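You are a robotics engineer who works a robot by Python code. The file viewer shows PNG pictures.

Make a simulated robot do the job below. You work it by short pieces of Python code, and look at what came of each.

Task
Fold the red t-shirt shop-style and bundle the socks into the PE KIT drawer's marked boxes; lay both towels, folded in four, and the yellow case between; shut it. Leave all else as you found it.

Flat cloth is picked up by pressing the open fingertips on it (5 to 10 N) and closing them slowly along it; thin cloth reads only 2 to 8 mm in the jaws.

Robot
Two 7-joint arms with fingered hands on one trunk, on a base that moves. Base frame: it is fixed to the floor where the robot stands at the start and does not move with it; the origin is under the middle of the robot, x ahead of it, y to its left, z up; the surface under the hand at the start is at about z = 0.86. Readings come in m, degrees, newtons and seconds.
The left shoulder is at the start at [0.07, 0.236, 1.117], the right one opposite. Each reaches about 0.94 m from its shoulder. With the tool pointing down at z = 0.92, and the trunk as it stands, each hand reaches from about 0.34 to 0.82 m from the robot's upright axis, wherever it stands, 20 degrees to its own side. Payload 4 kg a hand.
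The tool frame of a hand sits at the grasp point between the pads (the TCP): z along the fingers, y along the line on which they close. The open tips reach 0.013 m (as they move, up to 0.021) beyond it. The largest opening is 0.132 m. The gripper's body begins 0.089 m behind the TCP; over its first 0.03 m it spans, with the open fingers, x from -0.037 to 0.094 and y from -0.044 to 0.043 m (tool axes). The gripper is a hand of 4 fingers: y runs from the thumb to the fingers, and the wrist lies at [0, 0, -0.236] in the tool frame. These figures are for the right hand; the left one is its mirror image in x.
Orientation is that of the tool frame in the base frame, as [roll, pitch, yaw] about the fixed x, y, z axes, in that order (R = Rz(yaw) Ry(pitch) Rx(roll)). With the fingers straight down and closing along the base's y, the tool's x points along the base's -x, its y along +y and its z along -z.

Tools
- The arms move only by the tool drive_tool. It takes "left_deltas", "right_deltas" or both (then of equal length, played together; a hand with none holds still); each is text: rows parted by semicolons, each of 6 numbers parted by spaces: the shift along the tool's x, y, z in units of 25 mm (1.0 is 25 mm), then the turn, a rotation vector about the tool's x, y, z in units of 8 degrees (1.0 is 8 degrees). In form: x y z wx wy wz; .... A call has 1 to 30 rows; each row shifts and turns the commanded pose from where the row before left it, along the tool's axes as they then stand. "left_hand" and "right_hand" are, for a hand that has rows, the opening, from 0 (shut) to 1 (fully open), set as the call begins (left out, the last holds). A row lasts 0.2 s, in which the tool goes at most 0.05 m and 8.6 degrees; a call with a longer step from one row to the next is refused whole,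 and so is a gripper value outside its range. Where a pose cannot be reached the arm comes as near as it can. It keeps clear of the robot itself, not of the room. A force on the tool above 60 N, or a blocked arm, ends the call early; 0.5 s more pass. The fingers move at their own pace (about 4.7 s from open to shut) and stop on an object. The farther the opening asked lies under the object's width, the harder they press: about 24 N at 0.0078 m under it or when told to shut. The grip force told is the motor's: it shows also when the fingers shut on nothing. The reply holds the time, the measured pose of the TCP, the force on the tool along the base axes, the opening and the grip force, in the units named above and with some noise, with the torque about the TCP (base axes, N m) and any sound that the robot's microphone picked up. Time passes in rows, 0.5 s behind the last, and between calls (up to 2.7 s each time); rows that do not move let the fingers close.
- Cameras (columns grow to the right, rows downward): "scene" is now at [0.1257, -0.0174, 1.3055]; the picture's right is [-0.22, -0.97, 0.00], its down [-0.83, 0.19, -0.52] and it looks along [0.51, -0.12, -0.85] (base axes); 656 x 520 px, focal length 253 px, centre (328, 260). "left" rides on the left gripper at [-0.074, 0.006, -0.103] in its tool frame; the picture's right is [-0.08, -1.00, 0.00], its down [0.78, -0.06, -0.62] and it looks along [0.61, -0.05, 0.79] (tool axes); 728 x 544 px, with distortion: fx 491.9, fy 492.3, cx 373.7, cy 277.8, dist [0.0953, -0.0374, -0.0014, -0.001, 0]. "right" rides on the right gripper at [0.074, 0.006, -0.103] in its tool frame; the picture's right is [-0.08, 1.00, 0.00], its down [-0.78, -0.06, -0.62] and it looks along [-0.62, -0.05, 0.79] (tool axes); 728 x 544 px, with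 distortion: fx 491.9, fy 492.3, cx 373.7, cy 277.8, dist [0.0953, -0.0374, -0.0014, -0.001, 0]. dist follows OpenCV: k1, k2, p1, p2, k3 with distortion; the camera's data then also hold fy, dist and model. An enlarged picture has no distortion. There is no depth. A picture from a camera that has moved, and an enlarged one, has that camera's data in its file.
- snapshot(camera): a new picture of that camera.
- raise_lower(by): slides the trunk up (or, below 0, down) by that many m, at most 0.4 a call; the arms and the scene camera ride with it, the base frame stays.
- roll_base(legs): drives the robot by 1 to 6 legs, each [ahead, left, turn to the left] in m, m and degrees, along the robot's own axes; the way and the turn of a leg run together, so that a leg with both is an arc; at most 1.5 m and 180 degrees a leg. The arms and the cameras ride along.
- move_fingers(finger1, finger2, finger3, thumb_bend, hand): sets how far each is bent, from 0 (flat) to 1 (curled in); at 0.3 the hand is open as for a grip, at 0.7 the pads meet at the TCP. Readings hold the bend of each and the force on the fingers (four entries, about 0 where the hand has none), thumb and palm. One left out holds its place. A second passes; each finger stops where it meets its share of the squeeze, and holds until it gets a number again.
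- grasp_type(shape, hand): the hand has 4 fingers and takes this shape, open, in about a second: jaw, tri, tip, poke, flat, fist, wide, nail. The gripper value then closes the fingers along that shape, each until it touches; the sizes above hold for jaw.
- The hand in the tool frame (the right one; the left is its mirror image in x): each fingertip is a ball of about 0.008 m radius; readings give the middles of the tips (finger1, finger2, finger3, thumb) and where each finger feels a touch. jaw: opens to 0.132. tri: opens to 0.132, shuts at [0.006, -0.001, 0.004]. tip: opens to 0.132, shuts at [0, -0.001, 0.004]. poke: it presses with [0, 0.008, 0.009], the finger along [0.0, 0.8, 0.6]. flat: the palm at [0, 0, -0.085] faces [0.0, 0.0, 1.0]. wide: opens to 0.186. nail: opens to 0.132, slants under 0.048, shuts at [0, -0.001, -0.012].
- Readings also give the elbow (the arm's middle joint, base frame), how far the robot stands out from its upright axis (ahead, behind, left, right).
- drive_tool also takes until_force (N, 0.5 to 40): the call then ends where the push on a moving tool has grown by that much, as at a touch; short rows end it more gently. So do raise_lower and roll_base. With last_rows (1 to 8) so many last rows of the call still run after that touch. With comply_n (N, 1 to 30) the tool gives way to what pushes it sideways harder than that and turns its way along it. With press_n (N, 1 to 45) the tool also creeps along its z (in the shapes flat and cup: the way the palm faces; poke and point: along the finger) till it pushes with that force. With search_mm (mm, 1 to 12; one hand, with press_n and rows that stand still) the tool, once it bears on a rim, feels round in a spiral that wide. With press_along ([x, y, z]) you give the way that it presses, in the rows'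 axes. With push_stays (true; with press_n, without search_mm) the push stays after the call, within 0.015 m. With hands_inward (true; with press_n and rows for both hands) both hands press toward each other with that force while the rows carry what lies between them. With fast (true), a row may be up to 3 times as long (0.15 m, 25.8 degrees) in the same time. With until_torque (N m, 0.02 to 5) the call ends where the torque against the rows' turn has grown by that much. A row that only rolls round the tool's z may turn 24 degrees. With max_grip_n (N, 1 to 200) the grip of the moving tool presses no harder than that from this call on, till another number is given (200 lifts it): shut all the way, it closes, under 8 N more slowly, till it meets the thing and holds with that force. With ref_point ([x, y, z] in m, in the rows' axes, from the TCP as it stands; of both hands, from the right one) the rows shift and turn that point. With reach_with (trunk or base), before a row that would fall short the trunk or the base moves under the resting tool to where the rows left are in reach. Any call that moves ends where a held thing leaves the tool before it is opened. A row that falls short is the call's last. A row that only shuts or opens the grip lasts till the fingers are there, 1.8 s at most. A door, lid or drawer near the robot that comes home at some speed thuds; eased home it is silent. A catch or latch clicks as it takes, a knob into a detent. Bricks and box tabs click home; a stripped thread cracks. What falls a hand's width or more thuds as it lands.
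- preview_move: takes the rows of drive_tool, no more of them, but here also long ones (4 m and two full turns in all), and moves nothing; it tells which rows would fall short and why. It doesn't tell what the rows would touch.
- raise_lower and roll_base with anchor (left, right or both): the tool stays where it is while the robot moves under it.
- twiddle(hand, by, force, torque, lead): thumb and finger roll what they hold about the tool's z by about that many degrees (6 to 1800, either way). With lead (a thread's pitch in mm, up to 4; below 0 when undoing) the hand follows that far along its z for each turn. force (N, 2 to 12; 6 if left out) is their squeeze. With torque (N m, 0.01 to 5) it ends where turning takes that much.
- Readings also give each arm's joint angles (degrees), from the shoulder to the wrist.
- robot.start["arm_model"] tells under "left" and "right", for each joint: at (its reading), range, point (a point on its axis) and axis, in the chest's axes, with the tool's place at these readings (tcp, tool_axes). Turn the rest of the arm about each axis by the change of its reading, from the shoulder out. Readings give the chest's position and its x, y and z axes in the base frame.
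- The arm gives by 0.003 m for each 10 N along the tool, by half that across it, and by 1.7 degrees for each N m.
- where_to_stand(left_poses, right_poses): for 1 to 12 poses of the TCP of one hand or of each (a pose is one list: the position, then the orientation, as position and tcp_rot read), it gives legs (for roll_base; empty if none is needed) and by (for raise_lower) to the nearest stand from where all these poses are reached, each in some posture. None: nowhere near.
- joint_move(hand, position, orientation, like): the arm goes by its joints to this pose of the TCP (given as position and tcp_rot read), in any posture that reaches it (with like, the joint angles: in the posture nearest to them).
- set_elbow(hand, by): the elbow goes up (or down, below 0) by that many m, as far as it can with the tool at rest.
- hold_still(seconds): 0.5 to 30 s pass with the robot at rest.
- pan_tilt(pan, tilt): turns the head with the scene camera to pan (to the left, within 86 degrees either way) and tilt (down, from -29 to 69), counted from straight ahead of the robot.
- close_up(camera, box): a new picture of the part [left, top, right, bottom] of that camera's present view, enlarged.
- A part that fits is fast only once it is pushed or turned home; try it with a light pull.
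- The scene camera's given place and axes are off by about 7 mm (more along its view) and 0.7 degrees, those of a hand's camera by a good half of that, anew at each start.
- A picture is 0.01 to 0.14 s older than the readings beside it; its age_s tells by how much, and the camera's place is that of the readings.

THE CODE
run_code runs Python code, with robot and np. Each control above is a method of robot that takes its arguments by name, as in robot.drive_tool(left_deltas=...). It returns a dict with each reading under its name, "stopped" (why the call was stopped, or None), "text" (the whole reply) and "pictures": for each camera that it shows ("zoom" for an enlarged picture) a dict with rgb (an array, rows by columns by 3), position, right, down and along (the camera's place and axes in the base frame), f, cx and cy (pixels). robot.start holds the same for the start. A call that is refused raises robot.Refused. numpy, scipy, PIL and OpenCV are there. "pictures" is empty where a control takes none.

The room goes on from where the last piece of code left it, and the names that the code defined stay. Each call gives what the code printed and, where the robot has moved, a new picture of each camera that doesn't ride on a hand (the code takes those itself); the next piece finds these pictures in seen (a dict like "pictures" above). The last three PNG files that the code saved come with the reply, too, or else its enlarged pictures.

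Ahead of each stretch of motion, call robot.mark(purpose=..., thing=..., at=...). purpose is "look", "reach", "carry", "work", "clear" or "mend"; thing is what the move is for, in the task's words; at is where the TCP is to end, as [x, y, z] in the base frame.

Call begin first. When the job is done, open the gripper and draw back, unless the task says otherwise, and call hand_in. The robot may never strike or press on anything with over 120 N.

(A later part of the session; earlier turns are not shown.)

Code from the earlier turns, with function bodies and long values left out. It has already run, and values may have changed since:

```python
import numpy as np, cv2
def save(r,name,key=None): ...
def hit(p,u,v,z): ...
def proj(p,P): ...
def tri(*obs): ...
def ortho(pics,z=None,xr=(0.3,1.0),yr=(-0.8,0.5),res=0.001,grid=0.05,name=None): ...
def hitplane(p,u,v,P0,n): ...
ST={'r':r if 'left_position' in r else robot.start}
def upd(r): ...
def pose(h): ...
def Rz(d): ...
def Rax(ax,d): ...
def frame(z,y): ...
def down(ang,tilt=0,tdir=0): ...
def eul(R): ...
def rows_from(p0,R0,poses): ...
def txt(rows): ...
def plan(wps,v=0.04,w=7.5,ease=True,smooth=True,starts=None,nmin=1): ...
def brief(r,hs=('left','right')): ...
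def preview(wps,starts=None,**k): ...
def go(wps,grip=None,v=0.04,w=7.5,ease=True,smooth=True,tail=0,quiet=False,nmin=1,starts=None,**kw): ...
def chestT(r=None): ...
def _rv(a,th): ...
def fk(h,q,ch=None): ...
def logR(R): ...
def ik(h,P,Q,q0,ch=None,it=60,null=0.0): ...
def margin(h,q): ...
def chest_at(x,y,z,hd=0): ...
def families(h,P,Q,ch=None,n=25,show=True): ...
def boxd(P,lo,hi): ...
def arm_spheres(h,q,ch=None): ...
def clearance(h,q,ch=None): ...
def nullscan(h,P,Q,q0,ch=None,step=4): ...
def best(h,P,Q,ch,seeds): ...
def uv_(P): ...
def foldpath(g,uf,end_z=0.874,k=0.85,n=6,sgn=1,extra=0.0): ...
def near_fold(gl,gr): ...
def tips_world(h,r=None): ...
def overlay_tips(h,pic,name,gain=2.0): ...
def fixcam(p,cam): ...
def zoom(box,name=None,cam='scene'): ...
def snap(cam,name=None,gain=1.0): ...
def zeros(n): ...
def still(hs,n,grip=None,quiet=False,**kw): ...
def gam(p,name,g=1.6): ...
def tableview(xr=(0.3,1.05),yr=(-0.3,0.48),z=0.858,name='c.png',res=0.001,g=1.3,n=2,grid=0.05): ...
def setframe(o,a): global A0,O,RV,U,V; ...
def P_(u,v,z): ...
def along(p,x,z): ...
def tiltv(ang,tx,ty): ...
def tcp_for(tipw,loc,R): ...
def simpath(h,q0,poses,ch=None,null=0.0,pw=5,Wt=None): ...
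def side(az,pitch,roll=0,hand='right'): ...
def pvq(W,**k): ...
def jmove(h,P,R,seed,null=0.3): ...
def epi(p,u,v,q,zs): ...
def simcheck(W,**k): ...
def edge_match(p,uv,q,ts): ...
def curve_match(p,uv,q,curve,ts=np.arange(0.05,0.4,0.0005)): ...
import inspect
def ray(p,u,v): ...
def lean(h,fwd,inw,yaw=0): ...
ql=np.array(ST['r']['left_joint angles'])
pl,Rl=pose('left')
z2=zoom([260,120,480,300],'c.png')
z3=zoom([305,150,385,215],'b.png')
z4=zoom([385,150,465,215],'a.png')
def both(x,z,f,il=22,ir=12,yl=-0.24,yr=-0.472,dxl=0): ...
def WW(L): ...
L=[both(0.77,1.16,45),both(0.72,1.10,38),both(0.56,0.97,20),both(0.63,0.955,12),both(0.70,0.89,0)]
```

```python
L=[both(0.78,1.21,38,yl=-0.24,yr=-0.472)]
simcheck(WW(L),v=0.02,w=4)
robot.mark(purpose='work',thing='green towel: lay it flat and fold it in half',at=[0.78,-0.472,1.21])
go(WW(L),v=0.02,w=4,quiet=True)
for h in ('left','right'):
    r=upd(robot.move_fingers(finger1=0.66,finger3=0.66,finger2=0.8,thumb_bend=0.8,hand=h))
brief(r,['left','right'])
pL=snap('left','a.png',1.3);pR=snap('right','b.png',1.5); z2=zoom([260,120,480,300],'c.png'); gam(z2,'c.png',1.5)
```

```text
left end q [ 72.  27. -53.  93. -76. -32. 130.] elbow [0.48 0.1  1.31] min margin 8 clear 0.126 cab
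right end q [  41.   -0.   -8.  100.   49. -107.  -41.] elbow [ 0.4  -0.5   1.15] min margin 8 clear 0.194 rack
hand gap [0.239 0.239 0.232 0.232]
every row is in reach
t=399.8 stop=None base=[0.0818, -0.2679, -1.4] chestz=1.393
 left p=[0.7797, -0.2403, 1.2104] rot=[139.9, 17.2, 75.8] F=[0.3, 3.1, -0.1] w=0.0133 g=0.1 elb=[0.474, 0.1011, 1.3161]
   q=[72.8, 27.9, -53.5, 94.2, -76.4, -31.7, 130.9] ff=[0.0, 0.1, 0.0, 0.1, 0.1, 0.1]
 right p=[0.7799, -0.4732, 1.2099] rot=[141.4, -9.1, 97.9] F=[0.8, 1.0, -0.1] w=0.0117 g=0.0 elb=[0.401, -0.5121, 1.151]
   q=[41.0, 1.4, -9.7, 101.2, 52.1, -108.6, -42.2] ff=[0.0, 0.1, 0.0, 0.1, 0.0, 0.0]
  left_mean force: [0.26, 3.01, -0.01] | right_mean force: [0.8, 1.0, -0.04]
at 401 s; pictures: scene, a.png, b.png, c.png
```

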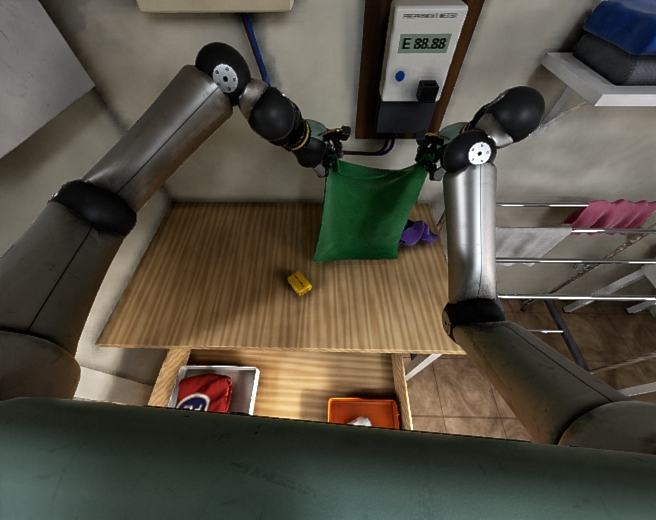

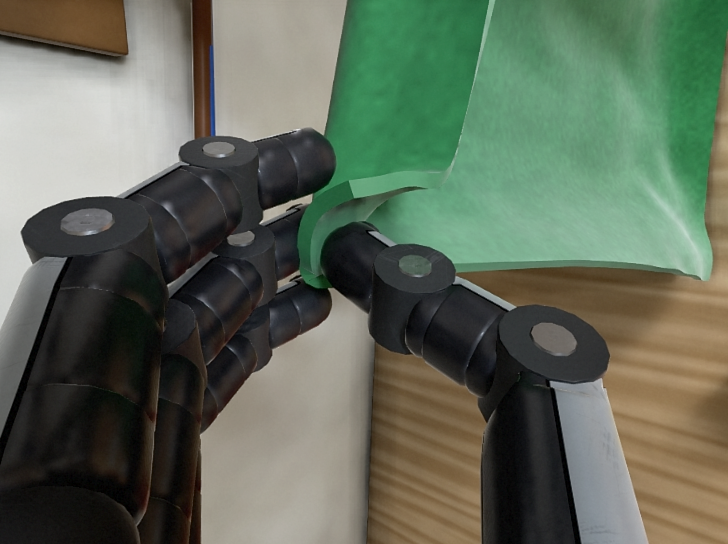

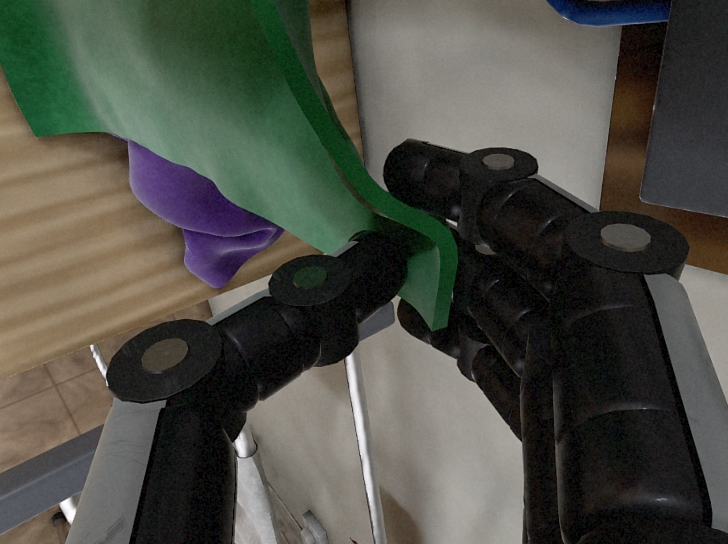

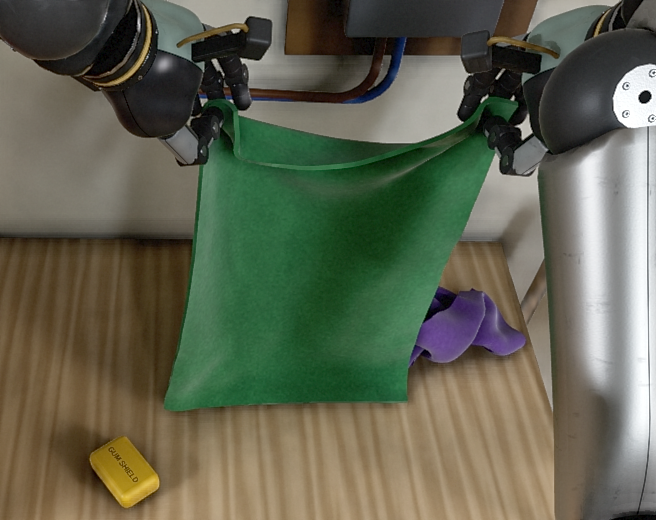

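```python
print('BL',tri((pL,708,279),(z2,167,409)))
print('BR',tri((pR,36,135),(z2,407,401)))
print('TL',tri((pL,445,183),(z2,238,160)))
print('TR',tri((pR,443,328),(z2,519,112)))
edge=[(167,409),(178,360),(187,300),(194,240),(199,190),(202,165)]
for uv in [(680,272),(640,266),(590,263),(520,266),(460,268)]:print(uv,curve_match(pL,uv,z2,edge,ts=np.arange(0.05,0.6,0.001)))
edge=[(407,401),(411,360),(425,315),(445,272),(470,220),(490,172)]
for uv in [(70,133),(110,134),(160,156),(220,190),(280,226),(330,252)]:print(uv,curve_match(pR,uv,z2,edge,ts=np.arange(0.05,0.6,0.001)))
print(tips_world('left'),tips_world('right'),ST['r']['left_finger forces'],ST['r']['right_finger forces'])
```

```text
BL (array([ 0.7132, -0.1813,  0.8607]), [0.0007, 0.0007])
BR (array([ 0.7434, -0.4723,  0.8608]), [0.0011, 0.0011])
TL (array([ 0.7762, -0.2553,  1.1714]), [0.0013, 0.0013])
TR (array([ 0.7918, -0.4908,  1.2215]), [0.0022, 0.0022])
(680, 272) (array([ 0.7285, -0.1908,  0.9052]), np.float64(0.06076328474775297))
(640, 266) (array([ 0.7476, -0.1984,  0.9474]), np.float64(0.19208139099784502))
(590, 263) (array([ 0.7666, -0.205 ,  0.9987]), np.float64(0.06763269977883456))
(520, 266) (array([ 0.7822, -0.2126,  1.073 ]), np.float64(0.10733924785430986))
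(460, 268) (array([ 0.7934, -0.2168,  1.1162]), np.float64(0.27187155511297684))
(70, 133) (array([ 0.7466, -0.4566,  1.0116]), np.float64(0.055200751325391595))
(110, 134) (array([ 0.7897, -0.4795,  0.8578]), np.float64(0.04333797157355747))
(160, 156) (array([ 0.7826, -0.4729,  1.0173]), np.float64(0.14606459349609247))
(220, 190) (array([ 0.7887, -0.4804,  1.0812]), np.float64(0.2865948098174343))
(280, 226) (array([ 0.7879, -0.4826,  1.1409]), np.float64(0.16916388448456712))
(330, 252) (array([ 0.8013, -0.4939,  1.1525]), np.float64(6.526510222546081))
[[ 0.7881 -0.263   1.2214]
 [ 0.7956 -0.2442  1.2121]
 [ 0.7993 -0.2208  1.2086]
 [ 0.7791 -0.2399  1.2128]] [[ 0.7888 -0.4501  1.2176]
 [ 0.7975 -0.4713  1.2131]
 [ 0.7965 -0.4943  1.2106]
 [ 0.7796 -0.4737  1.2119]] [0.0, 0.1, 0.0, 0.1, 0.1, 0.1] [0.0, 0.1, 0.0, 0.1, 0.0, 0.0]
at 401 s; pictures: none, as the robot has not moved
```

```python
def both(x,z,f,il=22,ir=12,yl=-0.25,yr=-0.494,dz=-0.018,dx=0):
    return ([x+dx,yl,z+dz],lean('left',f,il)),([x,yr,z],lean('right',f,ir))
L=[both(0.765,1.262,45)]
simcheck(WW(L),v=0.02,w=4)
L2=[both(0.765,1.262,45),both(0.735,1.235,45),both(0.68,1.20,45),both(0.49,1.01,32)]
simcheck(WW(L2),v=0.02,w=4)
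go(WW(L),v=0.02,w=4,tail=3)
pL=snap('left','a.png',1.3);pR=snap('right','b.png',1.5); z2=zoom([260,120,480,300],'c.png'); gam(z2,'c.png',1.5)
```

```text
left end q [ 76.  30. -58. 102. -73. -35. 135.] elbow [0.47 0.11 1.33] min margin 9 clear 0.121 cab
right end q [  41.    2.   -6.  108.   48. -109.  -41.] elbow [ 0.4  -0.52  1.15] min margin 6 clear 0.186 rack
hand gap [0.235 0.245 0.235 0.245]
every row is in reach
left end q [ 50.  42. -83. 134. -52. -61. 142.] elbow [0.38 0.17 1.22] min margin 9 clear 0.089 cab
right end q [-16.  -5.  -5. 142.  58. -97. -60.] elbow [ 0.09 -0.47  1.05] min margin 2 clear 0.155 rack
hand gap [0.235 0.245 0.235 0.245]
every row is in reach
t=402.0 stop=None base=[0.0818, -0.2679, -1.4] chestz=1.395
 left p=[0.7652, -0.2497, 1.2433] rot=[132.8, 15.3, 74.4] F=[0.2, 3.3, 0.0] w=0.0130 g=0.1 elb=[0.4712, 0.118, 1.3441]
   q=[77.7, 31.4, -60.5, 103.2, -71.7, -34.4, 136.8] ff=[0.1, 0.0, 0.0, 0.1, 0.1, 0.0]
 right p=[0.7648, -0.4932, 1.2622] rot=[134.7, -8.7, 98.0] F=[0.6, 0.9, 0.1] w=0.0122 g=0.0 elb=[0.402, -0.5279, 1.1549]
   q=[41.3, 3.9, -8.4, 108.9, 51.9, -110.4, -41.6] ff=[0.1, 0.0, 0.0, 0.1, 0.1, 0.1]
  left_mean force: [0.26, 3.44, 0.1] | right_mean force: [0.57, 0.84, 0.09] | left joints allow a turn about the tool's z of: [340.0, -40.0] | right joints allow a turn about the tool's z of: [220.0, -160.0]
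at 403 s; pictures: scene, a.png, b.png, c.png
```

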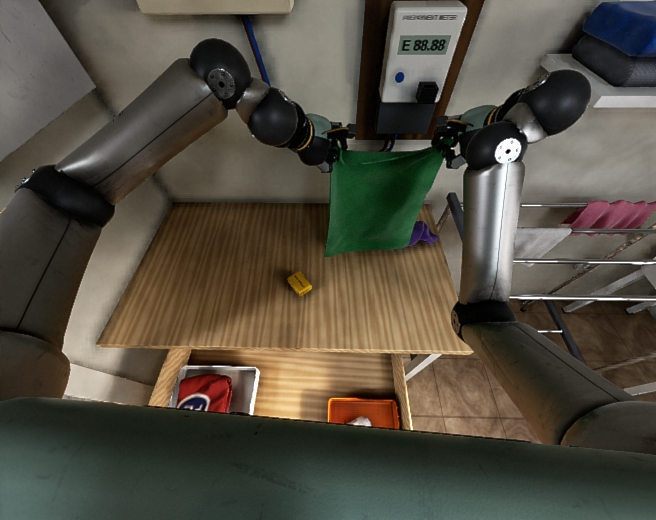

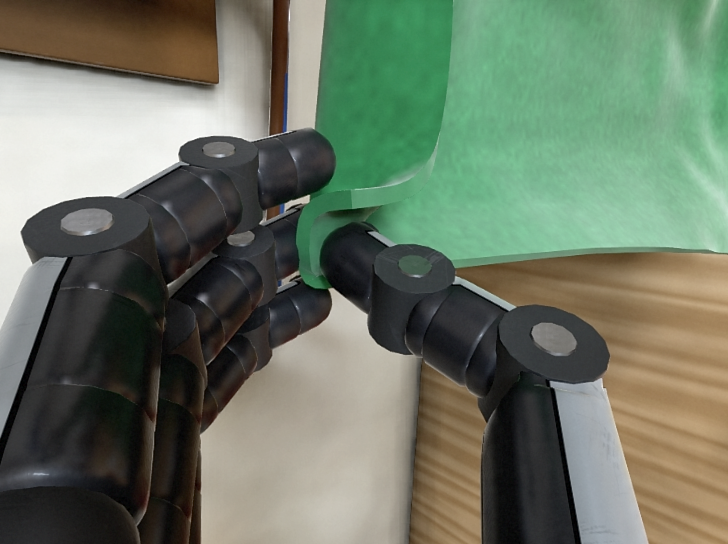

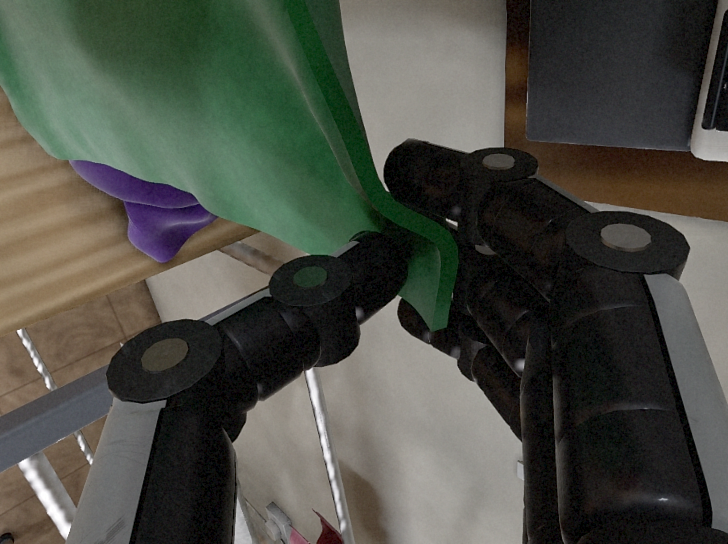

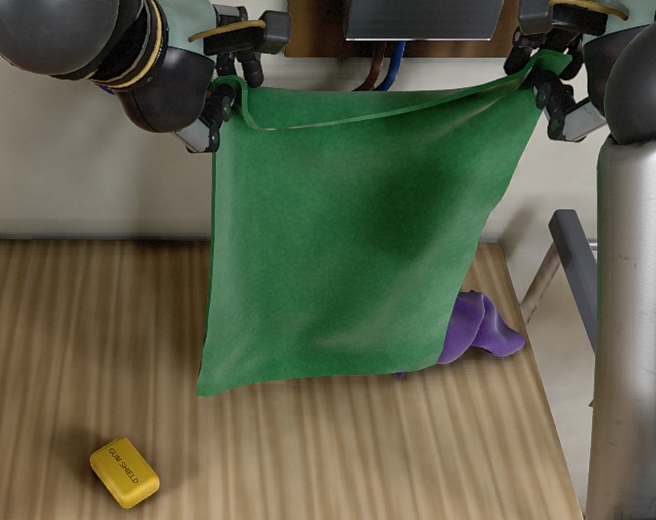

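```python
L=[both(0.755,1.24,45),both(0.68,1.222,46),both(0.62,1.175,46)]
simcheck(WW(L),v=0.018,w=4)
robot.mark(purpose='work',thing='green towel: lay it flat and fold it in half',at=[0.62,-0.494,1.175])
go(WW(L),v=0.018,w=4)
pL=snap('left','a.png',1.3);pR=snap('right','b.png',1.5); z2=zoom([260,140,480,320],'c.png'); gam(z2,'c.png',1.5)
```

```text
left end q [ 74.  38. -75. 131. -71. -49. 158.] elbow [0.45 0.15 1.32] min margin 11 clear 0.082 cab
right end q [  12.    5.   -7.  138.   49. -107.  -40.] elbow [ 0.25 -0.53  1.06] min margin 4 clear 0.185 rack
hand gap [0.244 0.245 0.244 0.245]
every row is in reach
t=407.1 stop=None base=[0.0818, -0.2679, -1.4] chestz=1.393
 left p=[0.6205, -0.2504, 1.1572] rot=[131.7, 15.2, 73.6] F=[0.2, 3.3, 0.3] w=0.0130 g=0.1 elb=[0.4471, 0.155, 1.323]
   q=[74.4, 38.7, -74.9, 131.7, -71.2, -48.4, 158.4] ff=[0.0, 0.0, 0.1, 0.1, 0.0, 0.1]
 right p=[0.6204, -0.4951, 1.1745] rot=[133.1, -8.1, 99.1] F=[0.7, 0.9, 0.4] w=0.0122 g=0.0 elb=[0.2569, -0.558, 1.065]
   q=[13.1, 9.6, -10.5, 137.9, 55.7, -108.1, -41.0] ff=[0.1, 0.0, 0.1, 0.1, 0.0, 0.0]
  left joints allow a turn about the tool's z of: [340.0, -20.0] | right joints allow a turn about the tool's z of: [210.0, -130.0]
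at 408 s; pictures: scene, a.png, b.png, c.png
```

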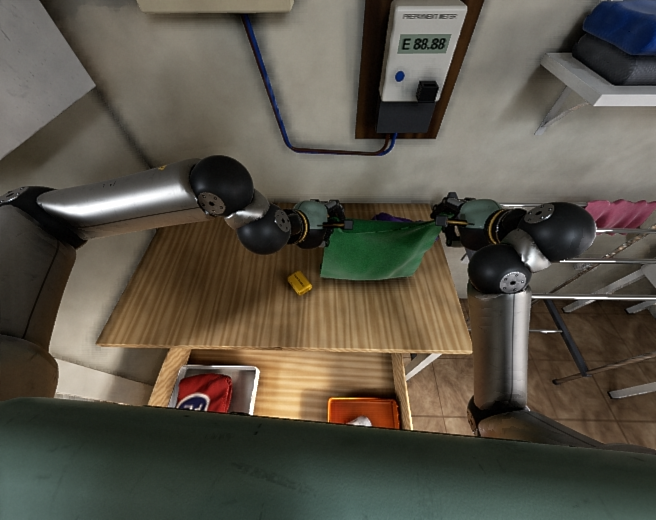

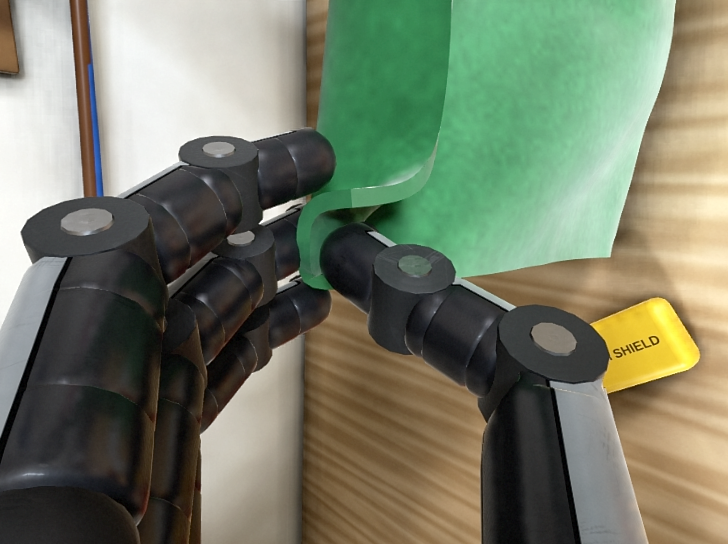

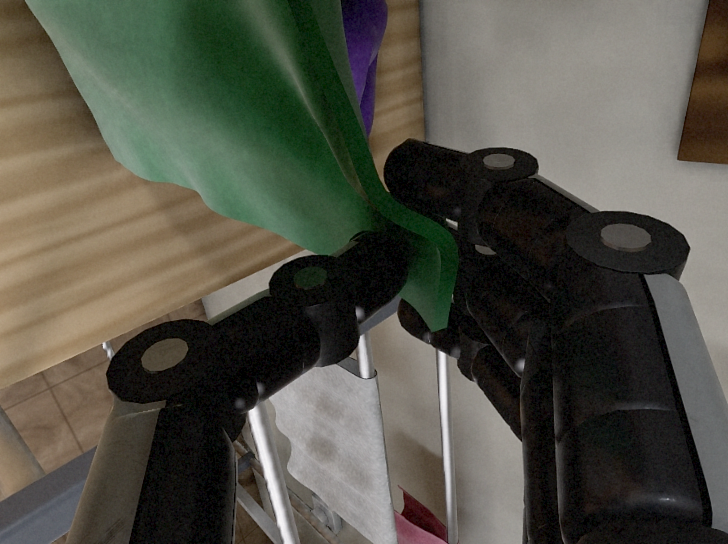

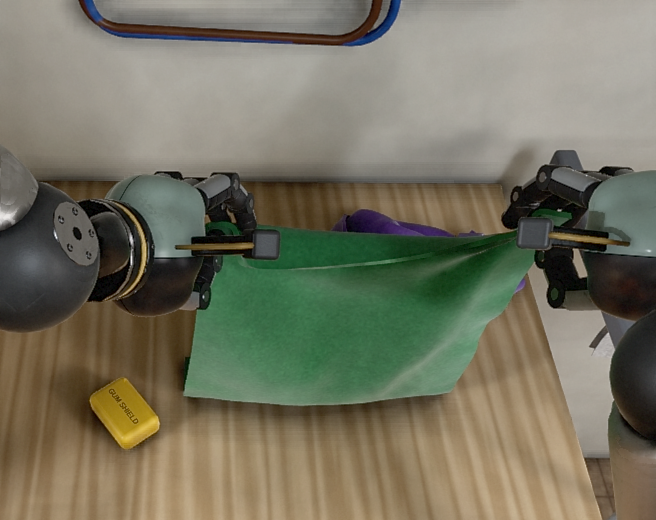

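```python
print(hit(z2,186,360,0.862),hit(z2,184,396,0.88),hit(z2,455,392,0.88),hit(z2,320,406,0.88))
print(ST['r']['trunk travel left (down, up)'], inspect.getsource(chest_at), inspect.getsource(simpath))
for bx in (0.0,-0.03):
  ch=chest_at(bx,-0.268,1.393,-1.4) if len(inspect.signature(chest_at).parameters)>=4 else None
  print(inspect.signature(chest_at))
```

```text
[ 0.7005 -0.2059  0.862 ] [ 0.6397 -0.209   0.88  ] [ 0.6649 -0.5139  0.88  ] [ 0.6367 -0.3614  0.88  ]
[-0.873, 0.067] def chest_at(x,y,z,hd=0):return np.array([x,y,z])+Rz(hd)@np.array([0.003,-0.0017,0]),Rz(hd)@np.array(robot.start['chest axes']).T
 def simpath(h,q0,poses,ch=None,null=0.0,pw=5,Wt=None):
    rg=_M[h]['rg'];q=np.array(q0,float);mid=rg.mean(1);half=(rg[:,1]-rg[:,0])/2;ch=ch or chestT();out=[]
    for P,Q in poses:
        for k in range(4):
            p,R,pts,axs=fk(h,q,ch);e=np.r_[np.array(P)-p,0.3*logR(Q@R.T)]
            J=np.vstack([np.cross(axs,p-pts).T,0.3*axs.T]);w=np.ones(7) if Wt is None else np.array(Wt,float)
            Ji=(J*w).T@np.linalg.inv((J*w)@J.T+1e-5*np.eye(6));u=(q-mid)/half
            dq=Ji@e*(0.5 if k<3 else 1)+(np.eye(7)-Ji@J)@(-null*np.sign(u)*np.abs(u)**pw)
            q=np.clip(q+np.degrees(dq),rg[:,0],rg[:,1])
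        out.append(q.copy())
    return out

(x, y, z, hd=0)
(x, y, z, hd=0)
at 408 s; pictures: none, as the robot has not moved
```

```python
r=upd(robot.roll_base(legs=[[-0.085,0,0]],anchor='both'));brief(r,['left','right'])
L=[both(0.55,1.10,42),both(0.475,1.022,35)]
simcheck(WW(L),v=0.02,w=4)
L3=L+[both(0.55,1.0,24),both(0.63,0.945,12),both(0.68,0.89,2)]
simcheck(WW(L3),v=0.02,w=4)
```

```text
t=411.3 stop=None base=[-0.0017, -0.265, -1.3] chestz=1.394
 left p=[0.6184, -0.2514, 1.1572] rot=[131.8, 15.2, 73.5] F=[0.1, 3.3, 0.5] w=0.0130 g=0.1 elb=[0.3611, 0.154, 1.3181]
   q=[73.1, 38.2, -73.2, 116.4, -58.5, -42.3, 138.7] ff=[0.0, 0.0, 0.1, 0.0, 0.0, 0.0]
 right p=[0.6189, -0.496, 1.1746] rot=[133.1, -8.0, 99.0] F=[0.6, 0.8, 0.0] w=0.0122 g=0.0 elb=[0.233, -0.5078, 1.0889]
   q=[23.8, 0.9, -6.1, 121.0, 58.0, -103.6, -52.5] ff=[0.1, 0.0, 0.0, 0.1, 0.0, 0.1]
left end q [ 50.  41. -77. 126. -48. -55. 133.] elbow [0.3  0.17 1.22] min margin 18 clear 0.112 cab
right end q [ -5.  -7.  -2. 132.  58. -97. -62.] elbow [ 0.07 -0.45  1.05] min margin 12 clear 0.170 rack
hand gap [0.245 0.245 0.245 0.245]
every row is in reach
left end q [  71.   -1. -108.   22.  -54.   27.  123.] elbow [ 0.4  -0.08  1.27] min margin 17 clear 0.112 cab
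right end q [ 46.  -7.  14.  43.  36. -86. -42.] elbow [ 0.34 -0.47  1.18] min margin 11 clear 0.092 rack
hand gap [0.245 0.245 0.245 0.245]
every row is in reach
at 411 s; pictures: scene
```

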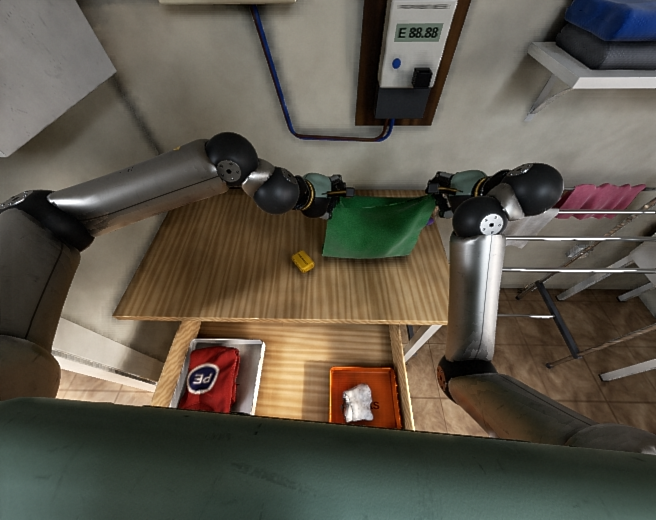

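```python
robot.mark(purpose='work',thing='green towel: lay it flat and fold it in half',at=[0.475,-0.494,1.022])
go(WW(L),v=0.02,w=4)
pL=snap('left','a.png',1.3);pR=snap('right','b.png',1.5); z2=zoom([280,160,480,330],'c.png'); gam(z2,'c.png',1.5)
```

```text
t=414.3 stop=None base=[-0.0017, -0.265, -1.3] chestz=1.394
 left p=[0.4755, -0.2499, 1.0042] rot=[143.0, 18.0, 77.0] F=[0.4, 2.9, 0.2] w=0.0133 g=0.0 elb=[0.3131, 0.1728, 1.242]
   q=[56.2, 42.1, -83.7, 126.6, -45.5, -54.0, 135.5] ff=[0.0, 0.1, 0.0, 0.0, 0.0, 0.1]
 right p=[0.4754, -0.4939, 1.0223] rot=[144.5, -9.9, 96.9] F=[0.7, 0.6, 0.0] w=0.0122 g=0.1 elb=[0.0701, -0.475, 1.0462]
   q=[-4.3, -3.9, -4.8, 132.5, 63.4, -97.6, -63.0] ff=[0.0, 0.1, 0.0, 0.0, 0.0, 0.1]
  left joints allow a turn about the tool's z of: [340.0, -120.0] | right joints allow a turn about the tool's z of: [240.0, -50.0]
at 414 s; pictures: scene, a.png, b.png, c.png
```

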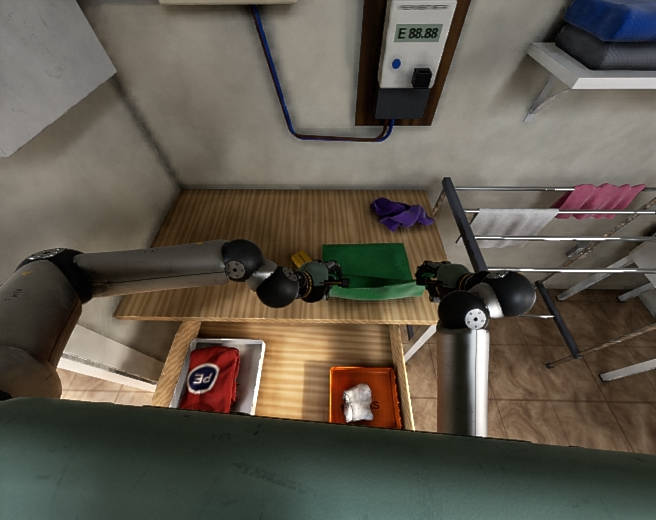

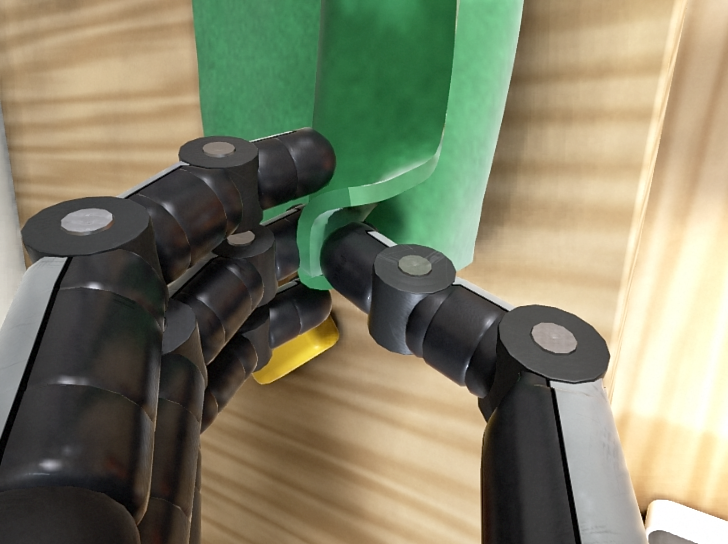

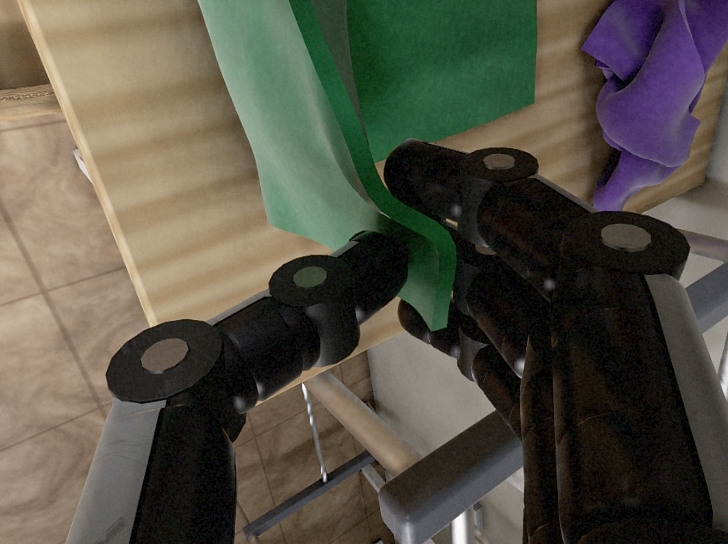

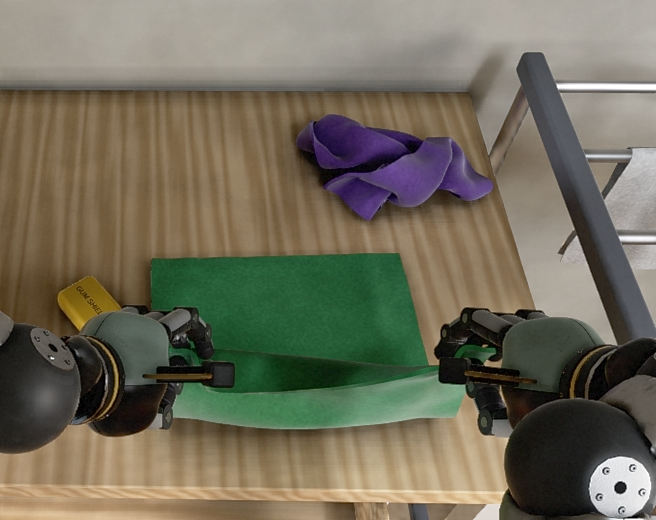

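```python
print(hit(z2,151,259,0.863),hit(z2,399,254,0.863),hit(pR,535,103,0.863),tri((z2,399,254),(pR,535,103)))
print('right edge',hit(pR,375,163,0.863),hit(z2,425,365,0.863),'left edge',hit(z2,151,305,0.863))
print('bend R',tri((z2,457,416),(pR,270,226)))
print('TL',tips_world('left'),tips_world('right'))
```

```text
[ 0.7022 -0.2026  0.863 ] [ 0.7288 -0.4986  0.863 ] [ 0.7269 -0.4973  0.863 ] (array([ 0.7299, -0.4984,  0.8611]), [0.0008, 0.0008])
right edge [ 0.5829 -0.5125  0.863 ] [ 0.5752 -0.5103  0.863 ] left edge [ 0.6355 -0.2077  0.863 ]
bend R (array([ 0.4939, -0.5201,  0.9034]), [0.0004, 0.0004])
TL [[ 0.4845 -0.2725  1.0147]
 [ 0.4915 -0.2537  1.005 ]
 [ 0.4949 -0.2303  1.0013]
 [ 0.4738 -0.2489  1.0075]] [[ 0.486  -0.4713  1.0304]
 [ 0.4932 -0.4921  1.0246]
 [ 0.4924 -0.5156  1.0227]
 [ 0.4752 -0.4944  1.0243]]
at 414 s; pictures: none, as the robot has not moved
```

```python
Y5=Rax([0,0,1],4)
W={'left':[([0.535,-0.243,1.005],lean('left',26,22)),([0.592,-0.236,0.975],lean('left',16,20)),([0.630,-0.230,0.933],Y5@lean('left',6,18)),([0.646,-0.227,0.893],Y5@lean('left',0,16))],
   'right':[([0.56,-0.492,1.022],lean('right',28,12)),([0.63,-0.489,0.988],lean('right',18,12)),([0.676,-0.486,0.938],Y5@lean('right',8,12)),([0.696,-0.484,0.892],Y5@lean('right',0,10))]}
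simcheck(W,v=0.018,w=4)
robot.mark(purpose='work',thing='green towel: lay it flat and fold it in half',at=[0.696,-0.484,0.892])
go(W,v=0.018,w=4)
pL=snap('left','a.png',1.3);pR=snap('right','b.png',1.5); z2=zoom([290,200,450,330],'c.png'); gam(z2,'c.png',1.5)
```

```text
left end q [ 67.   9. -80.  40. -68.  -5. 120.] elbow [ 0.4  -0.01  1.27] min margin 16 clear 0.146 cab
right end q [ 54.  -6.  13.  28.  31. -81. -39.] elbow [ 0.36 -0.48  1.22] min margin 11 clear 0.107 rack
hand gap [0.245 0.262 0.245 0.262]
every row is in reach
t=418.9 stop=None base=[-0.0017, -0.265, -1.3] chestz=1.394
 left p=[0.6466, -0.2272, 0.8929] rot=[179.8, 15.8, 93.9] F=[0.8, 0.7, 0.4] w=0.0130 g=0.0 elb=[0.399, -0.0031, 1.2679]
   q=[68.1, 11.0, -82.1, 44.7, -67.1, -4.5, 123.7] ff=[0.0, 0.0, 0.0, 0.1, 0.0, 0.0]
 right p=[0.696, -0.4837, 0.8906] rot=[179.9, -10.2, 94.1] F=[0.4, 0.8, 0.1] w=0.0125 g=0.1 elb=[0.36, -0.475, 1.2118]
   q=[53.3, -6.8, 13.5, 30.5, 37.2, -82.1, -45.0] ff=[0.1, 0.0, 0.0, 0.0, 0.1, 0.0]
  left joints allow a turn about the tool's z of: [340.0, -140.0] | right joints allow a turn about the tool's z of: [220.0, -200.0]
at 419 s; pictures: scene, a.png, b.png, c.png
```

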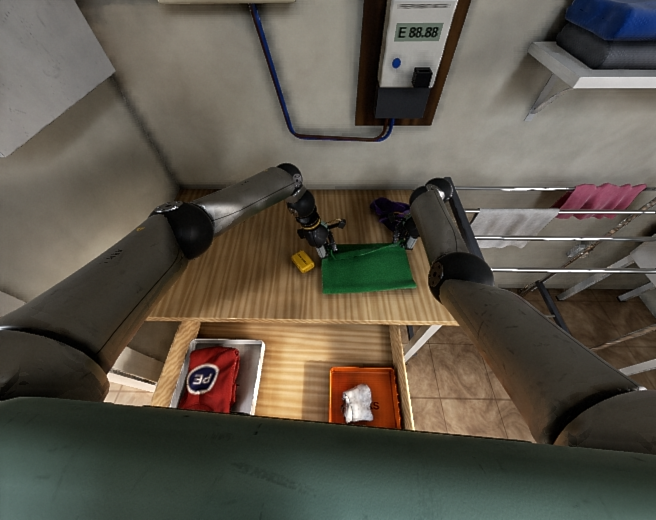

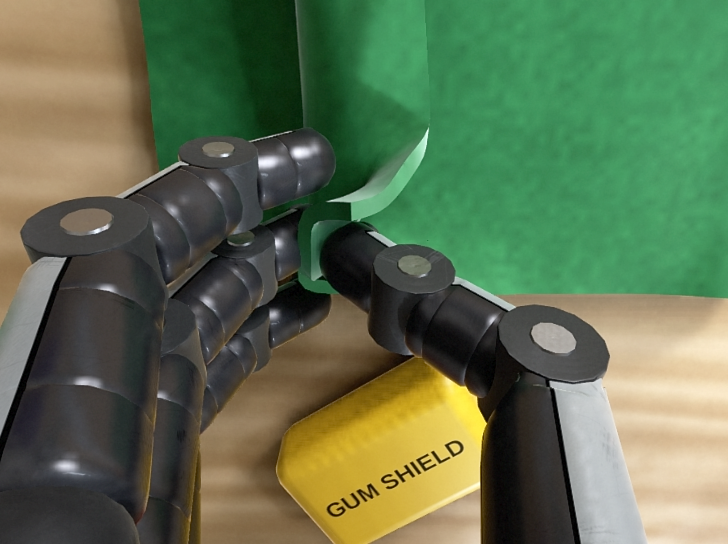

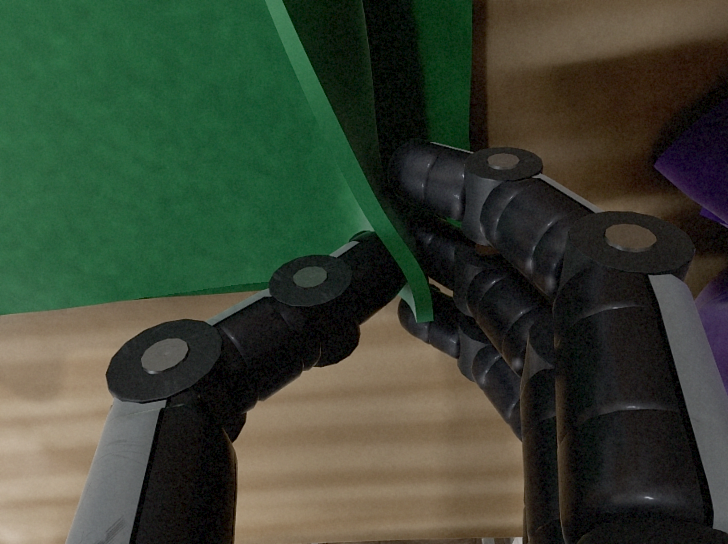

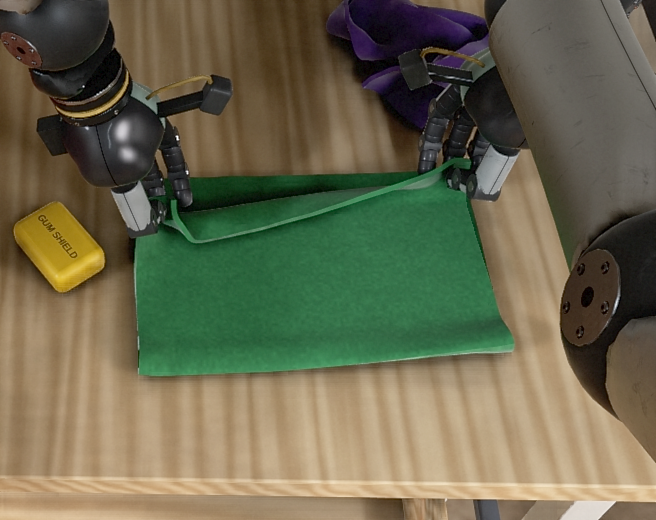

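```python
print('fold',hit(z2,140,375,0.868),hit(z2,330,365,0.868),hit(z2,513,349,0.868))
print('far edge',hit(z2,195,179,0.865),hit(z2,415,173,0.865),hit(pR,470,100,0.865),hit(pL,150,100,0.865))
print('P',tri((pL,428,130),(z2,193,242)))
print('Q',tri((pR,425,321),(z2,470,161)))
print(tips_world('left'),tips_world('right'))
```

```text
fold [ 0.5017 -0.2213  0.868 ] [ 0.5202 -0.3717  0.868 ] [ 0.5441 -0.5192  0.868 ]
far edge [ 0.7041 -0.256   0.865 ] [ 0.7237 -0.4557  0.865 ] [ 0.7221 -0.4482  0.865 ] [ 0.7067 -0.2531  0.865 ]
P (array([ 0.6308, -0.2573,  0.8703]), [0.0, 0.0])
Q (array([ 0.7095, -0.4942,  0.9022]), [0.0003, 0.0003])
[[ 0.6615 -0.2491  0.8939]
 [ 0.6604 -0.2292  0.8841]
 [ 0.6595 -0.2053  0.8817]
 [ 0.647  -0.2266  0.8967]] [[ 0.7081 -0.4591  0.89  ]
 [ 0.7118 -0.4811  0.8823]
 [ 0.7117 -0.5046  0.8819]
 [ 0.697  -0.484   0.8924]]
at 419 s; pictures: none, as the robot has not moved
```

```python
RLs=Y5@lean('left',0,8);RRs=Y5@lean('right',0,6)
W={'left':[([0.655,-0.232,0.884],RLs),([0.70,-0.232,0.884],RLs),([0.725,-0.23,0.89],RLs)],
   'right':[([0.70,-0.482,0.884],RRs),([0.725,-0.480,0.884],Y5@lean('right',6,6)),([0.742,-0.478,0.892],Y5@lean('right',10,6))]}
simcheck(W,v=0.012,w=4)
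robot.mark(purpose='work',thing='green towel: brush the folded edge flat',at=[0.725,-0.23,0.89])
still(['left','right'],1,grip=0.3)
r=go(W,v=0.012,w=4)
pL=snap('left','a.png',1.3);pR=snap('right','b.png',1.5); z2=zoom([290,200,450,330],'c.png'); gam(z2,'c.png',1.5)
```

```text
left end q [  77.  -12. -147.   15.  -21.   56.  172.] elbow [ 0.4  -0.13  1.29] min margin 0 clear 0.239 back
right end q [ 54.  -8.  15.  29.  28. -70. -37.] elbow [ 0.36 -0.47  1.22] min margin 15 clear 0.109 rack
hand gap [0.259 0.259 0.249 0.249]
left hand would fall short: row 8, 9 (row 8: the arm is stretched; short by 0.008 m and 0.0 degrees; the last pose is in reach with the trunk moved by -0.05 m; with reach_with the robot looks for a place from which the rows are in
t=420.6 stop=None base=[-0.0017, -0.265, -1.3] chestz=1.394
 left p=[0.6468, -0.2264, 0.8927] rot=[179.8, 15.8, 93.9] F=[0.8, 0.7, 0.4] w=0.0390 g=0.0 elb=[0.399, -0.002, 1.268]
   q=[68.1, 11.0, -82.1, 44.7, -67.1, -4.5, 123.6] ff=[0.1, 0.1, 0.0, 0.0, 0.0, 0.1]
 right p=[0.6964, -0.4838, 0.891] rot=[179.9, -10.2, 94.1] F=[0.4, 0.7, 0.1] w=0.0393 g=0.0 elb=[0.36, -0.475, 1.2118]
   q=[53.4, -6.8, 13.5, 30.4, 37.1, -82.1, -44.9] ff=[0.0, 0.0, 0.0, 0.0, 0.1, 0.1]
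  left_mean force: [0.76, 0.82, 0.37] | right_mean force: [0.42, 0.64, 0.13] | left joints allow a turn about the tool's z of: [340.0, -140.0] | right joints allow a turn about the tool's z of: [220.0, -200.0]
t=424.0 stop=None base=[-0.0017, -0.265, -1.3] chestz=1.394
 left p=[0.7142, -0.2327, 0.8847] rot=[-179.9, 8.2, 93.9] F=[0.5, 0.9, 0.1] w=0.0390 g=0.0 elb=[0.3881, -0.1081, 1.2599]
   q=[61.7, -11.5, -0.6, 10.0, -8.4, -69.6, 23.5] ff=[0.0, 0.0, 0.0, 0.0, 0.1, 0.0]
 right p=[0.7376, -0.479, 0.8891] rot=[171.1, -5.9, 95.1] F=[0.2, 0.5, -0.1] w=0.0393 g=0.1 elb=[0.361, -0.467, 1.215]
   q=[53.9, -8.4, 15.5, 29.3, 31.8, -70.7, -41.1] ff=[0.0, 0.0, 0.0, 0.1, 0.0, 0.1]
  left hand out of reach, approached as far as the arm can: row 8 (row 8: the arm is stretched; short by 0.008 m and 0.0 degrees) | left joints allow a turn about the tool's z of: [200.0, -160.0] | right joints allow a turn about the tool's z of: [220.0, -210.0]
at 424 s; pictures: scene, a.png, b.png, c.png
```

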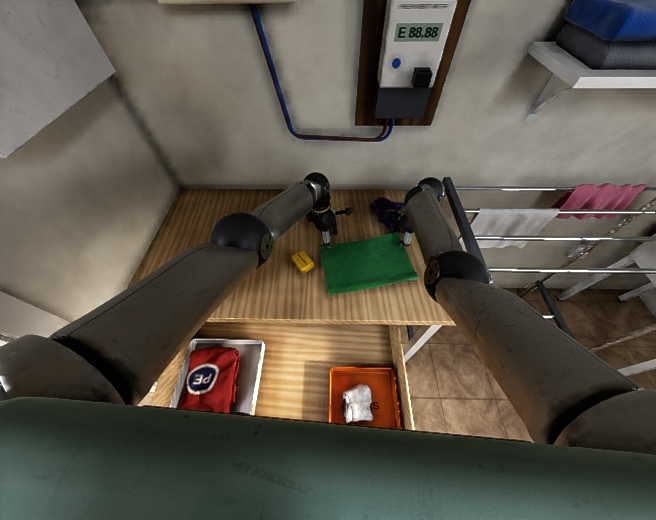

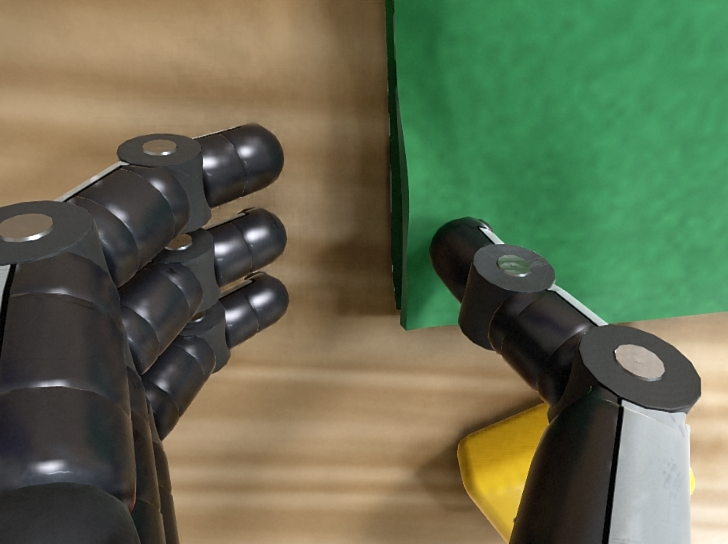

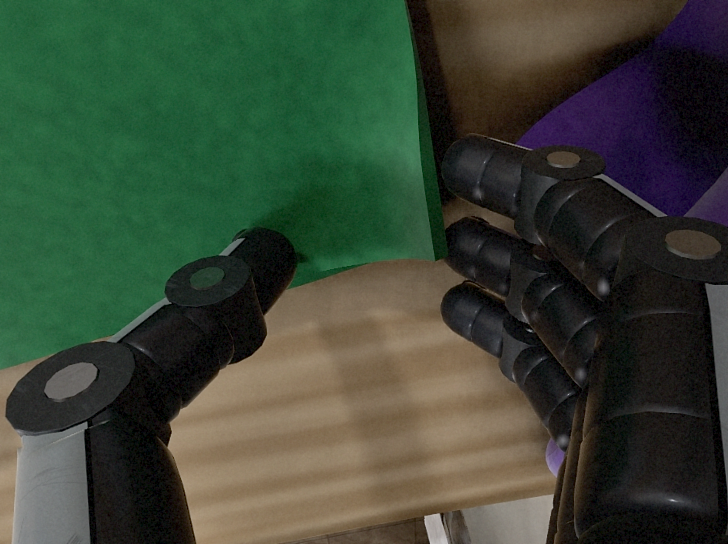

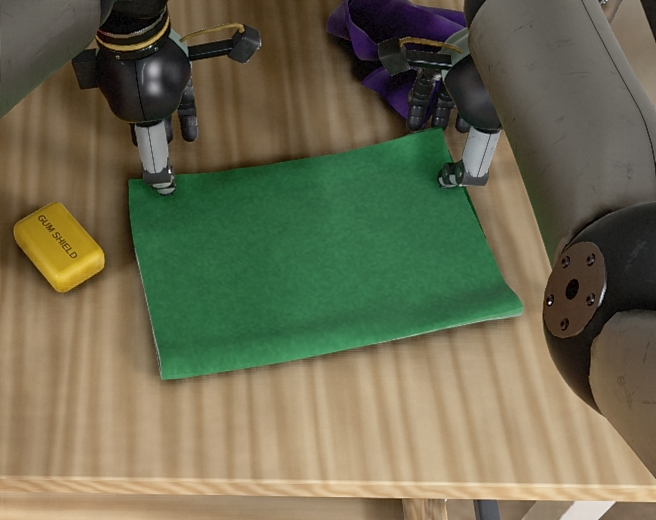

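```python
RP=down(100,18,0)
W={'left':[([0.70,-0.225,0.925],down(4,8,0)),([0.62,-0.12,1.03],down(0,28,0)),([0.52,0.0,1.16],down(0,50,0))],
   'right':[([0.728,-0.482,0.925],down(8,14,0)),([0.67,-0.52,0.97],down(55,16,0)),([0.60,-0.56,0.99],RP)]}
simcheck(W,v=0.035,w=7.5)
robot.mark(purpose='clear',thing='green towel',at=[0.60,-0.56,0.99])
r=go(W,v=0.035,w=7.5)
tv=tableview((0.42,0.92),(-0.68,-0.08),z=0.865)
pR=snap('right','b.png',1.5)
```

```text
left end q [  7. -23.  26. 144. -25. -94. -12.] elbow [ 0.14 -0.15  1.07] min margin 0 clear 0.247 cab
right end q [  18.    1.    5.  101.    8. -101. -114.] elbow [ 0.2  -0.51  1.07] min margin 13 clear 0.096 rack
hand gap [0.25  0.591 0.25  0.591]
left hand would fall short: row 15 (row 15: joint 4 at its end (1 is at the shoulder); short by 0.008 m and 1.0 degrees; the last pose is in reach with the trunk moved by 0.05 m; with reach_with the robot looks for a place from wh
t=428.7 stop=None base=[-0.0017, -0.265, -1.3] chestz=1.393
 left p=[0.5203, -0.0041, 1.1562] rot=[130.8, -0.2, 90.2] F=[-0.2, 3.8, -0.4] w=0.0390 g=0.1 elb=[0.1161, 0.0897, 1.069]
   q=[1.3, 21.6, -12.8, 144.1, 43.9, -94.5, -18.5] ff=[0.1, 0.0, 0.0, 0.0, 0.0, 0.0]
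 right p=[0.5993, -0.5586, 0.9897] rot=[-176.5, 17.8, -169.7] F=[0.3, 0.8, 0.1] w=0.0393 g=0.1 elb=[0.1959, -0.5211, 1.0721]
   q=[17.3, 2.5, 1.8, 101.4, 14.4, -100.7, -117.0] ff=[0.1, 0.0, 0.0, 0.1, 0.0, 0.1]
  left hand out of reach, approached as far as the arm can: row 15 (row 15: joint 4 at its end (1 is at the shoulder); short by 0.008 m and 1.0 degrees) | left joints allow a turn about the tool's z of: [150.0, -190.0] | right joints allow a turn about the tool's z of: [330.0, -110.0]
at 429 s; pictures: scene, c.png, b.png
```

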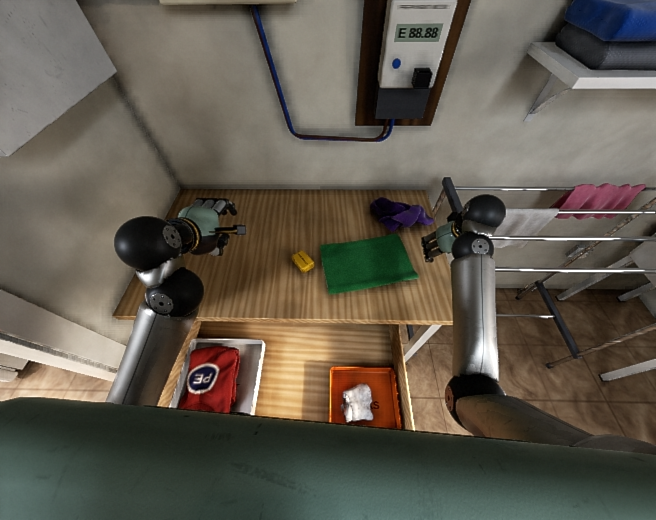

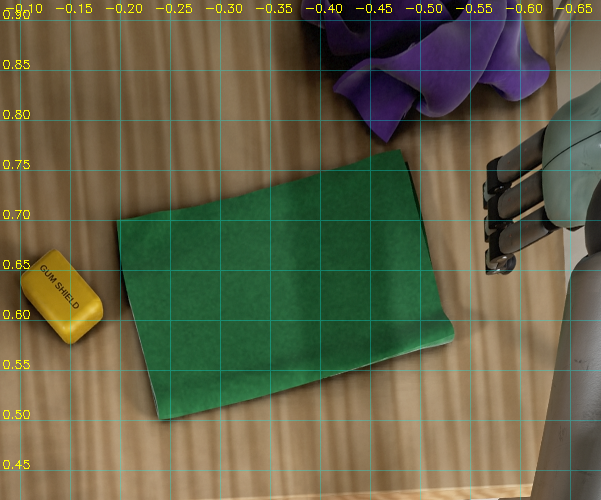

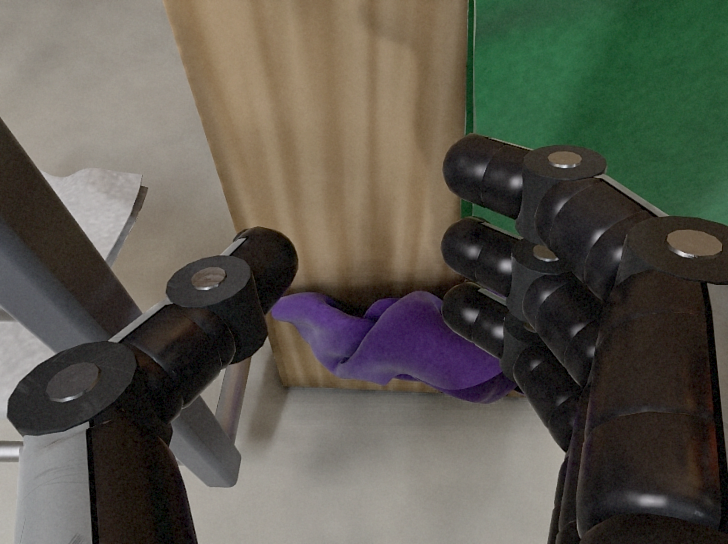

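```python
robot.mark(purpose='reach',thing='green towel, right end',at=[0.671,-0.492,0.885])
r=upd(robot.roll_base(legs=[[0.075,0.12,0]]));brief(r,['right'])
u=np.array([np.cos(np.radians(104.5)),np.sin(np.radians(104.5)),0])
RG=down(104.5,6,104.5)
W={'right':[([0.672,-0.485,0.93],RG)]}
simcheck(W,v=0.03)
go(W,grip={'right':0.35},v=0.03)
pR=snap('right','b.png',1.5);tv=tableview((0.42,0.92),(-0.68,-0.08),z=0.865)
```

```text
t=430.7 stop=None base=[0.0797, -0.1423, -1.3] chestz=1.393
 right p=[0.6785, -0.4352, 0.9901] rot=[-176.5, 17.9, -169.6] F=[0.3, 0.6, 0.0] w=0.0393 g=0.0 elb=[0.2759, -0.3989, 1.0718]
   q=[17.2, 2.5, 1.8, 101.5, 14.4, -100.8, -117.0] ff=[0.0, 0.0, 0.0, 0.1, 0.0, 0.0]
right end q [  29.    3.   13.   75.    7. -107. -125.] elbow [ 0.34 -0.41  1.11] min margin 8 clear 0.123 rack
every row is in reach
t=432.0 stop=None base=[0.0796, -0.1424, -1.3] chestz=1.393
 right p=[0.6717, -0.4861, 0.9304] rot=[173.7, -0.1, -165.2] F=[0.5, 0.7, 0.3] w=0.0455 g=0.0 elb=[0.3359, -0.412, 1.1052]
   q=[28.7, 3.6, 12.3, 76.4, 8.8, -108.3, -126.8] ff=[0.0, 0.1, 0.0, 0.0, 0.0, 0.1]
  right joints allow a turn about the tool's z of: [340.0, -100.0]
at 432 s; pictures: scene, b.png, c.png
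```

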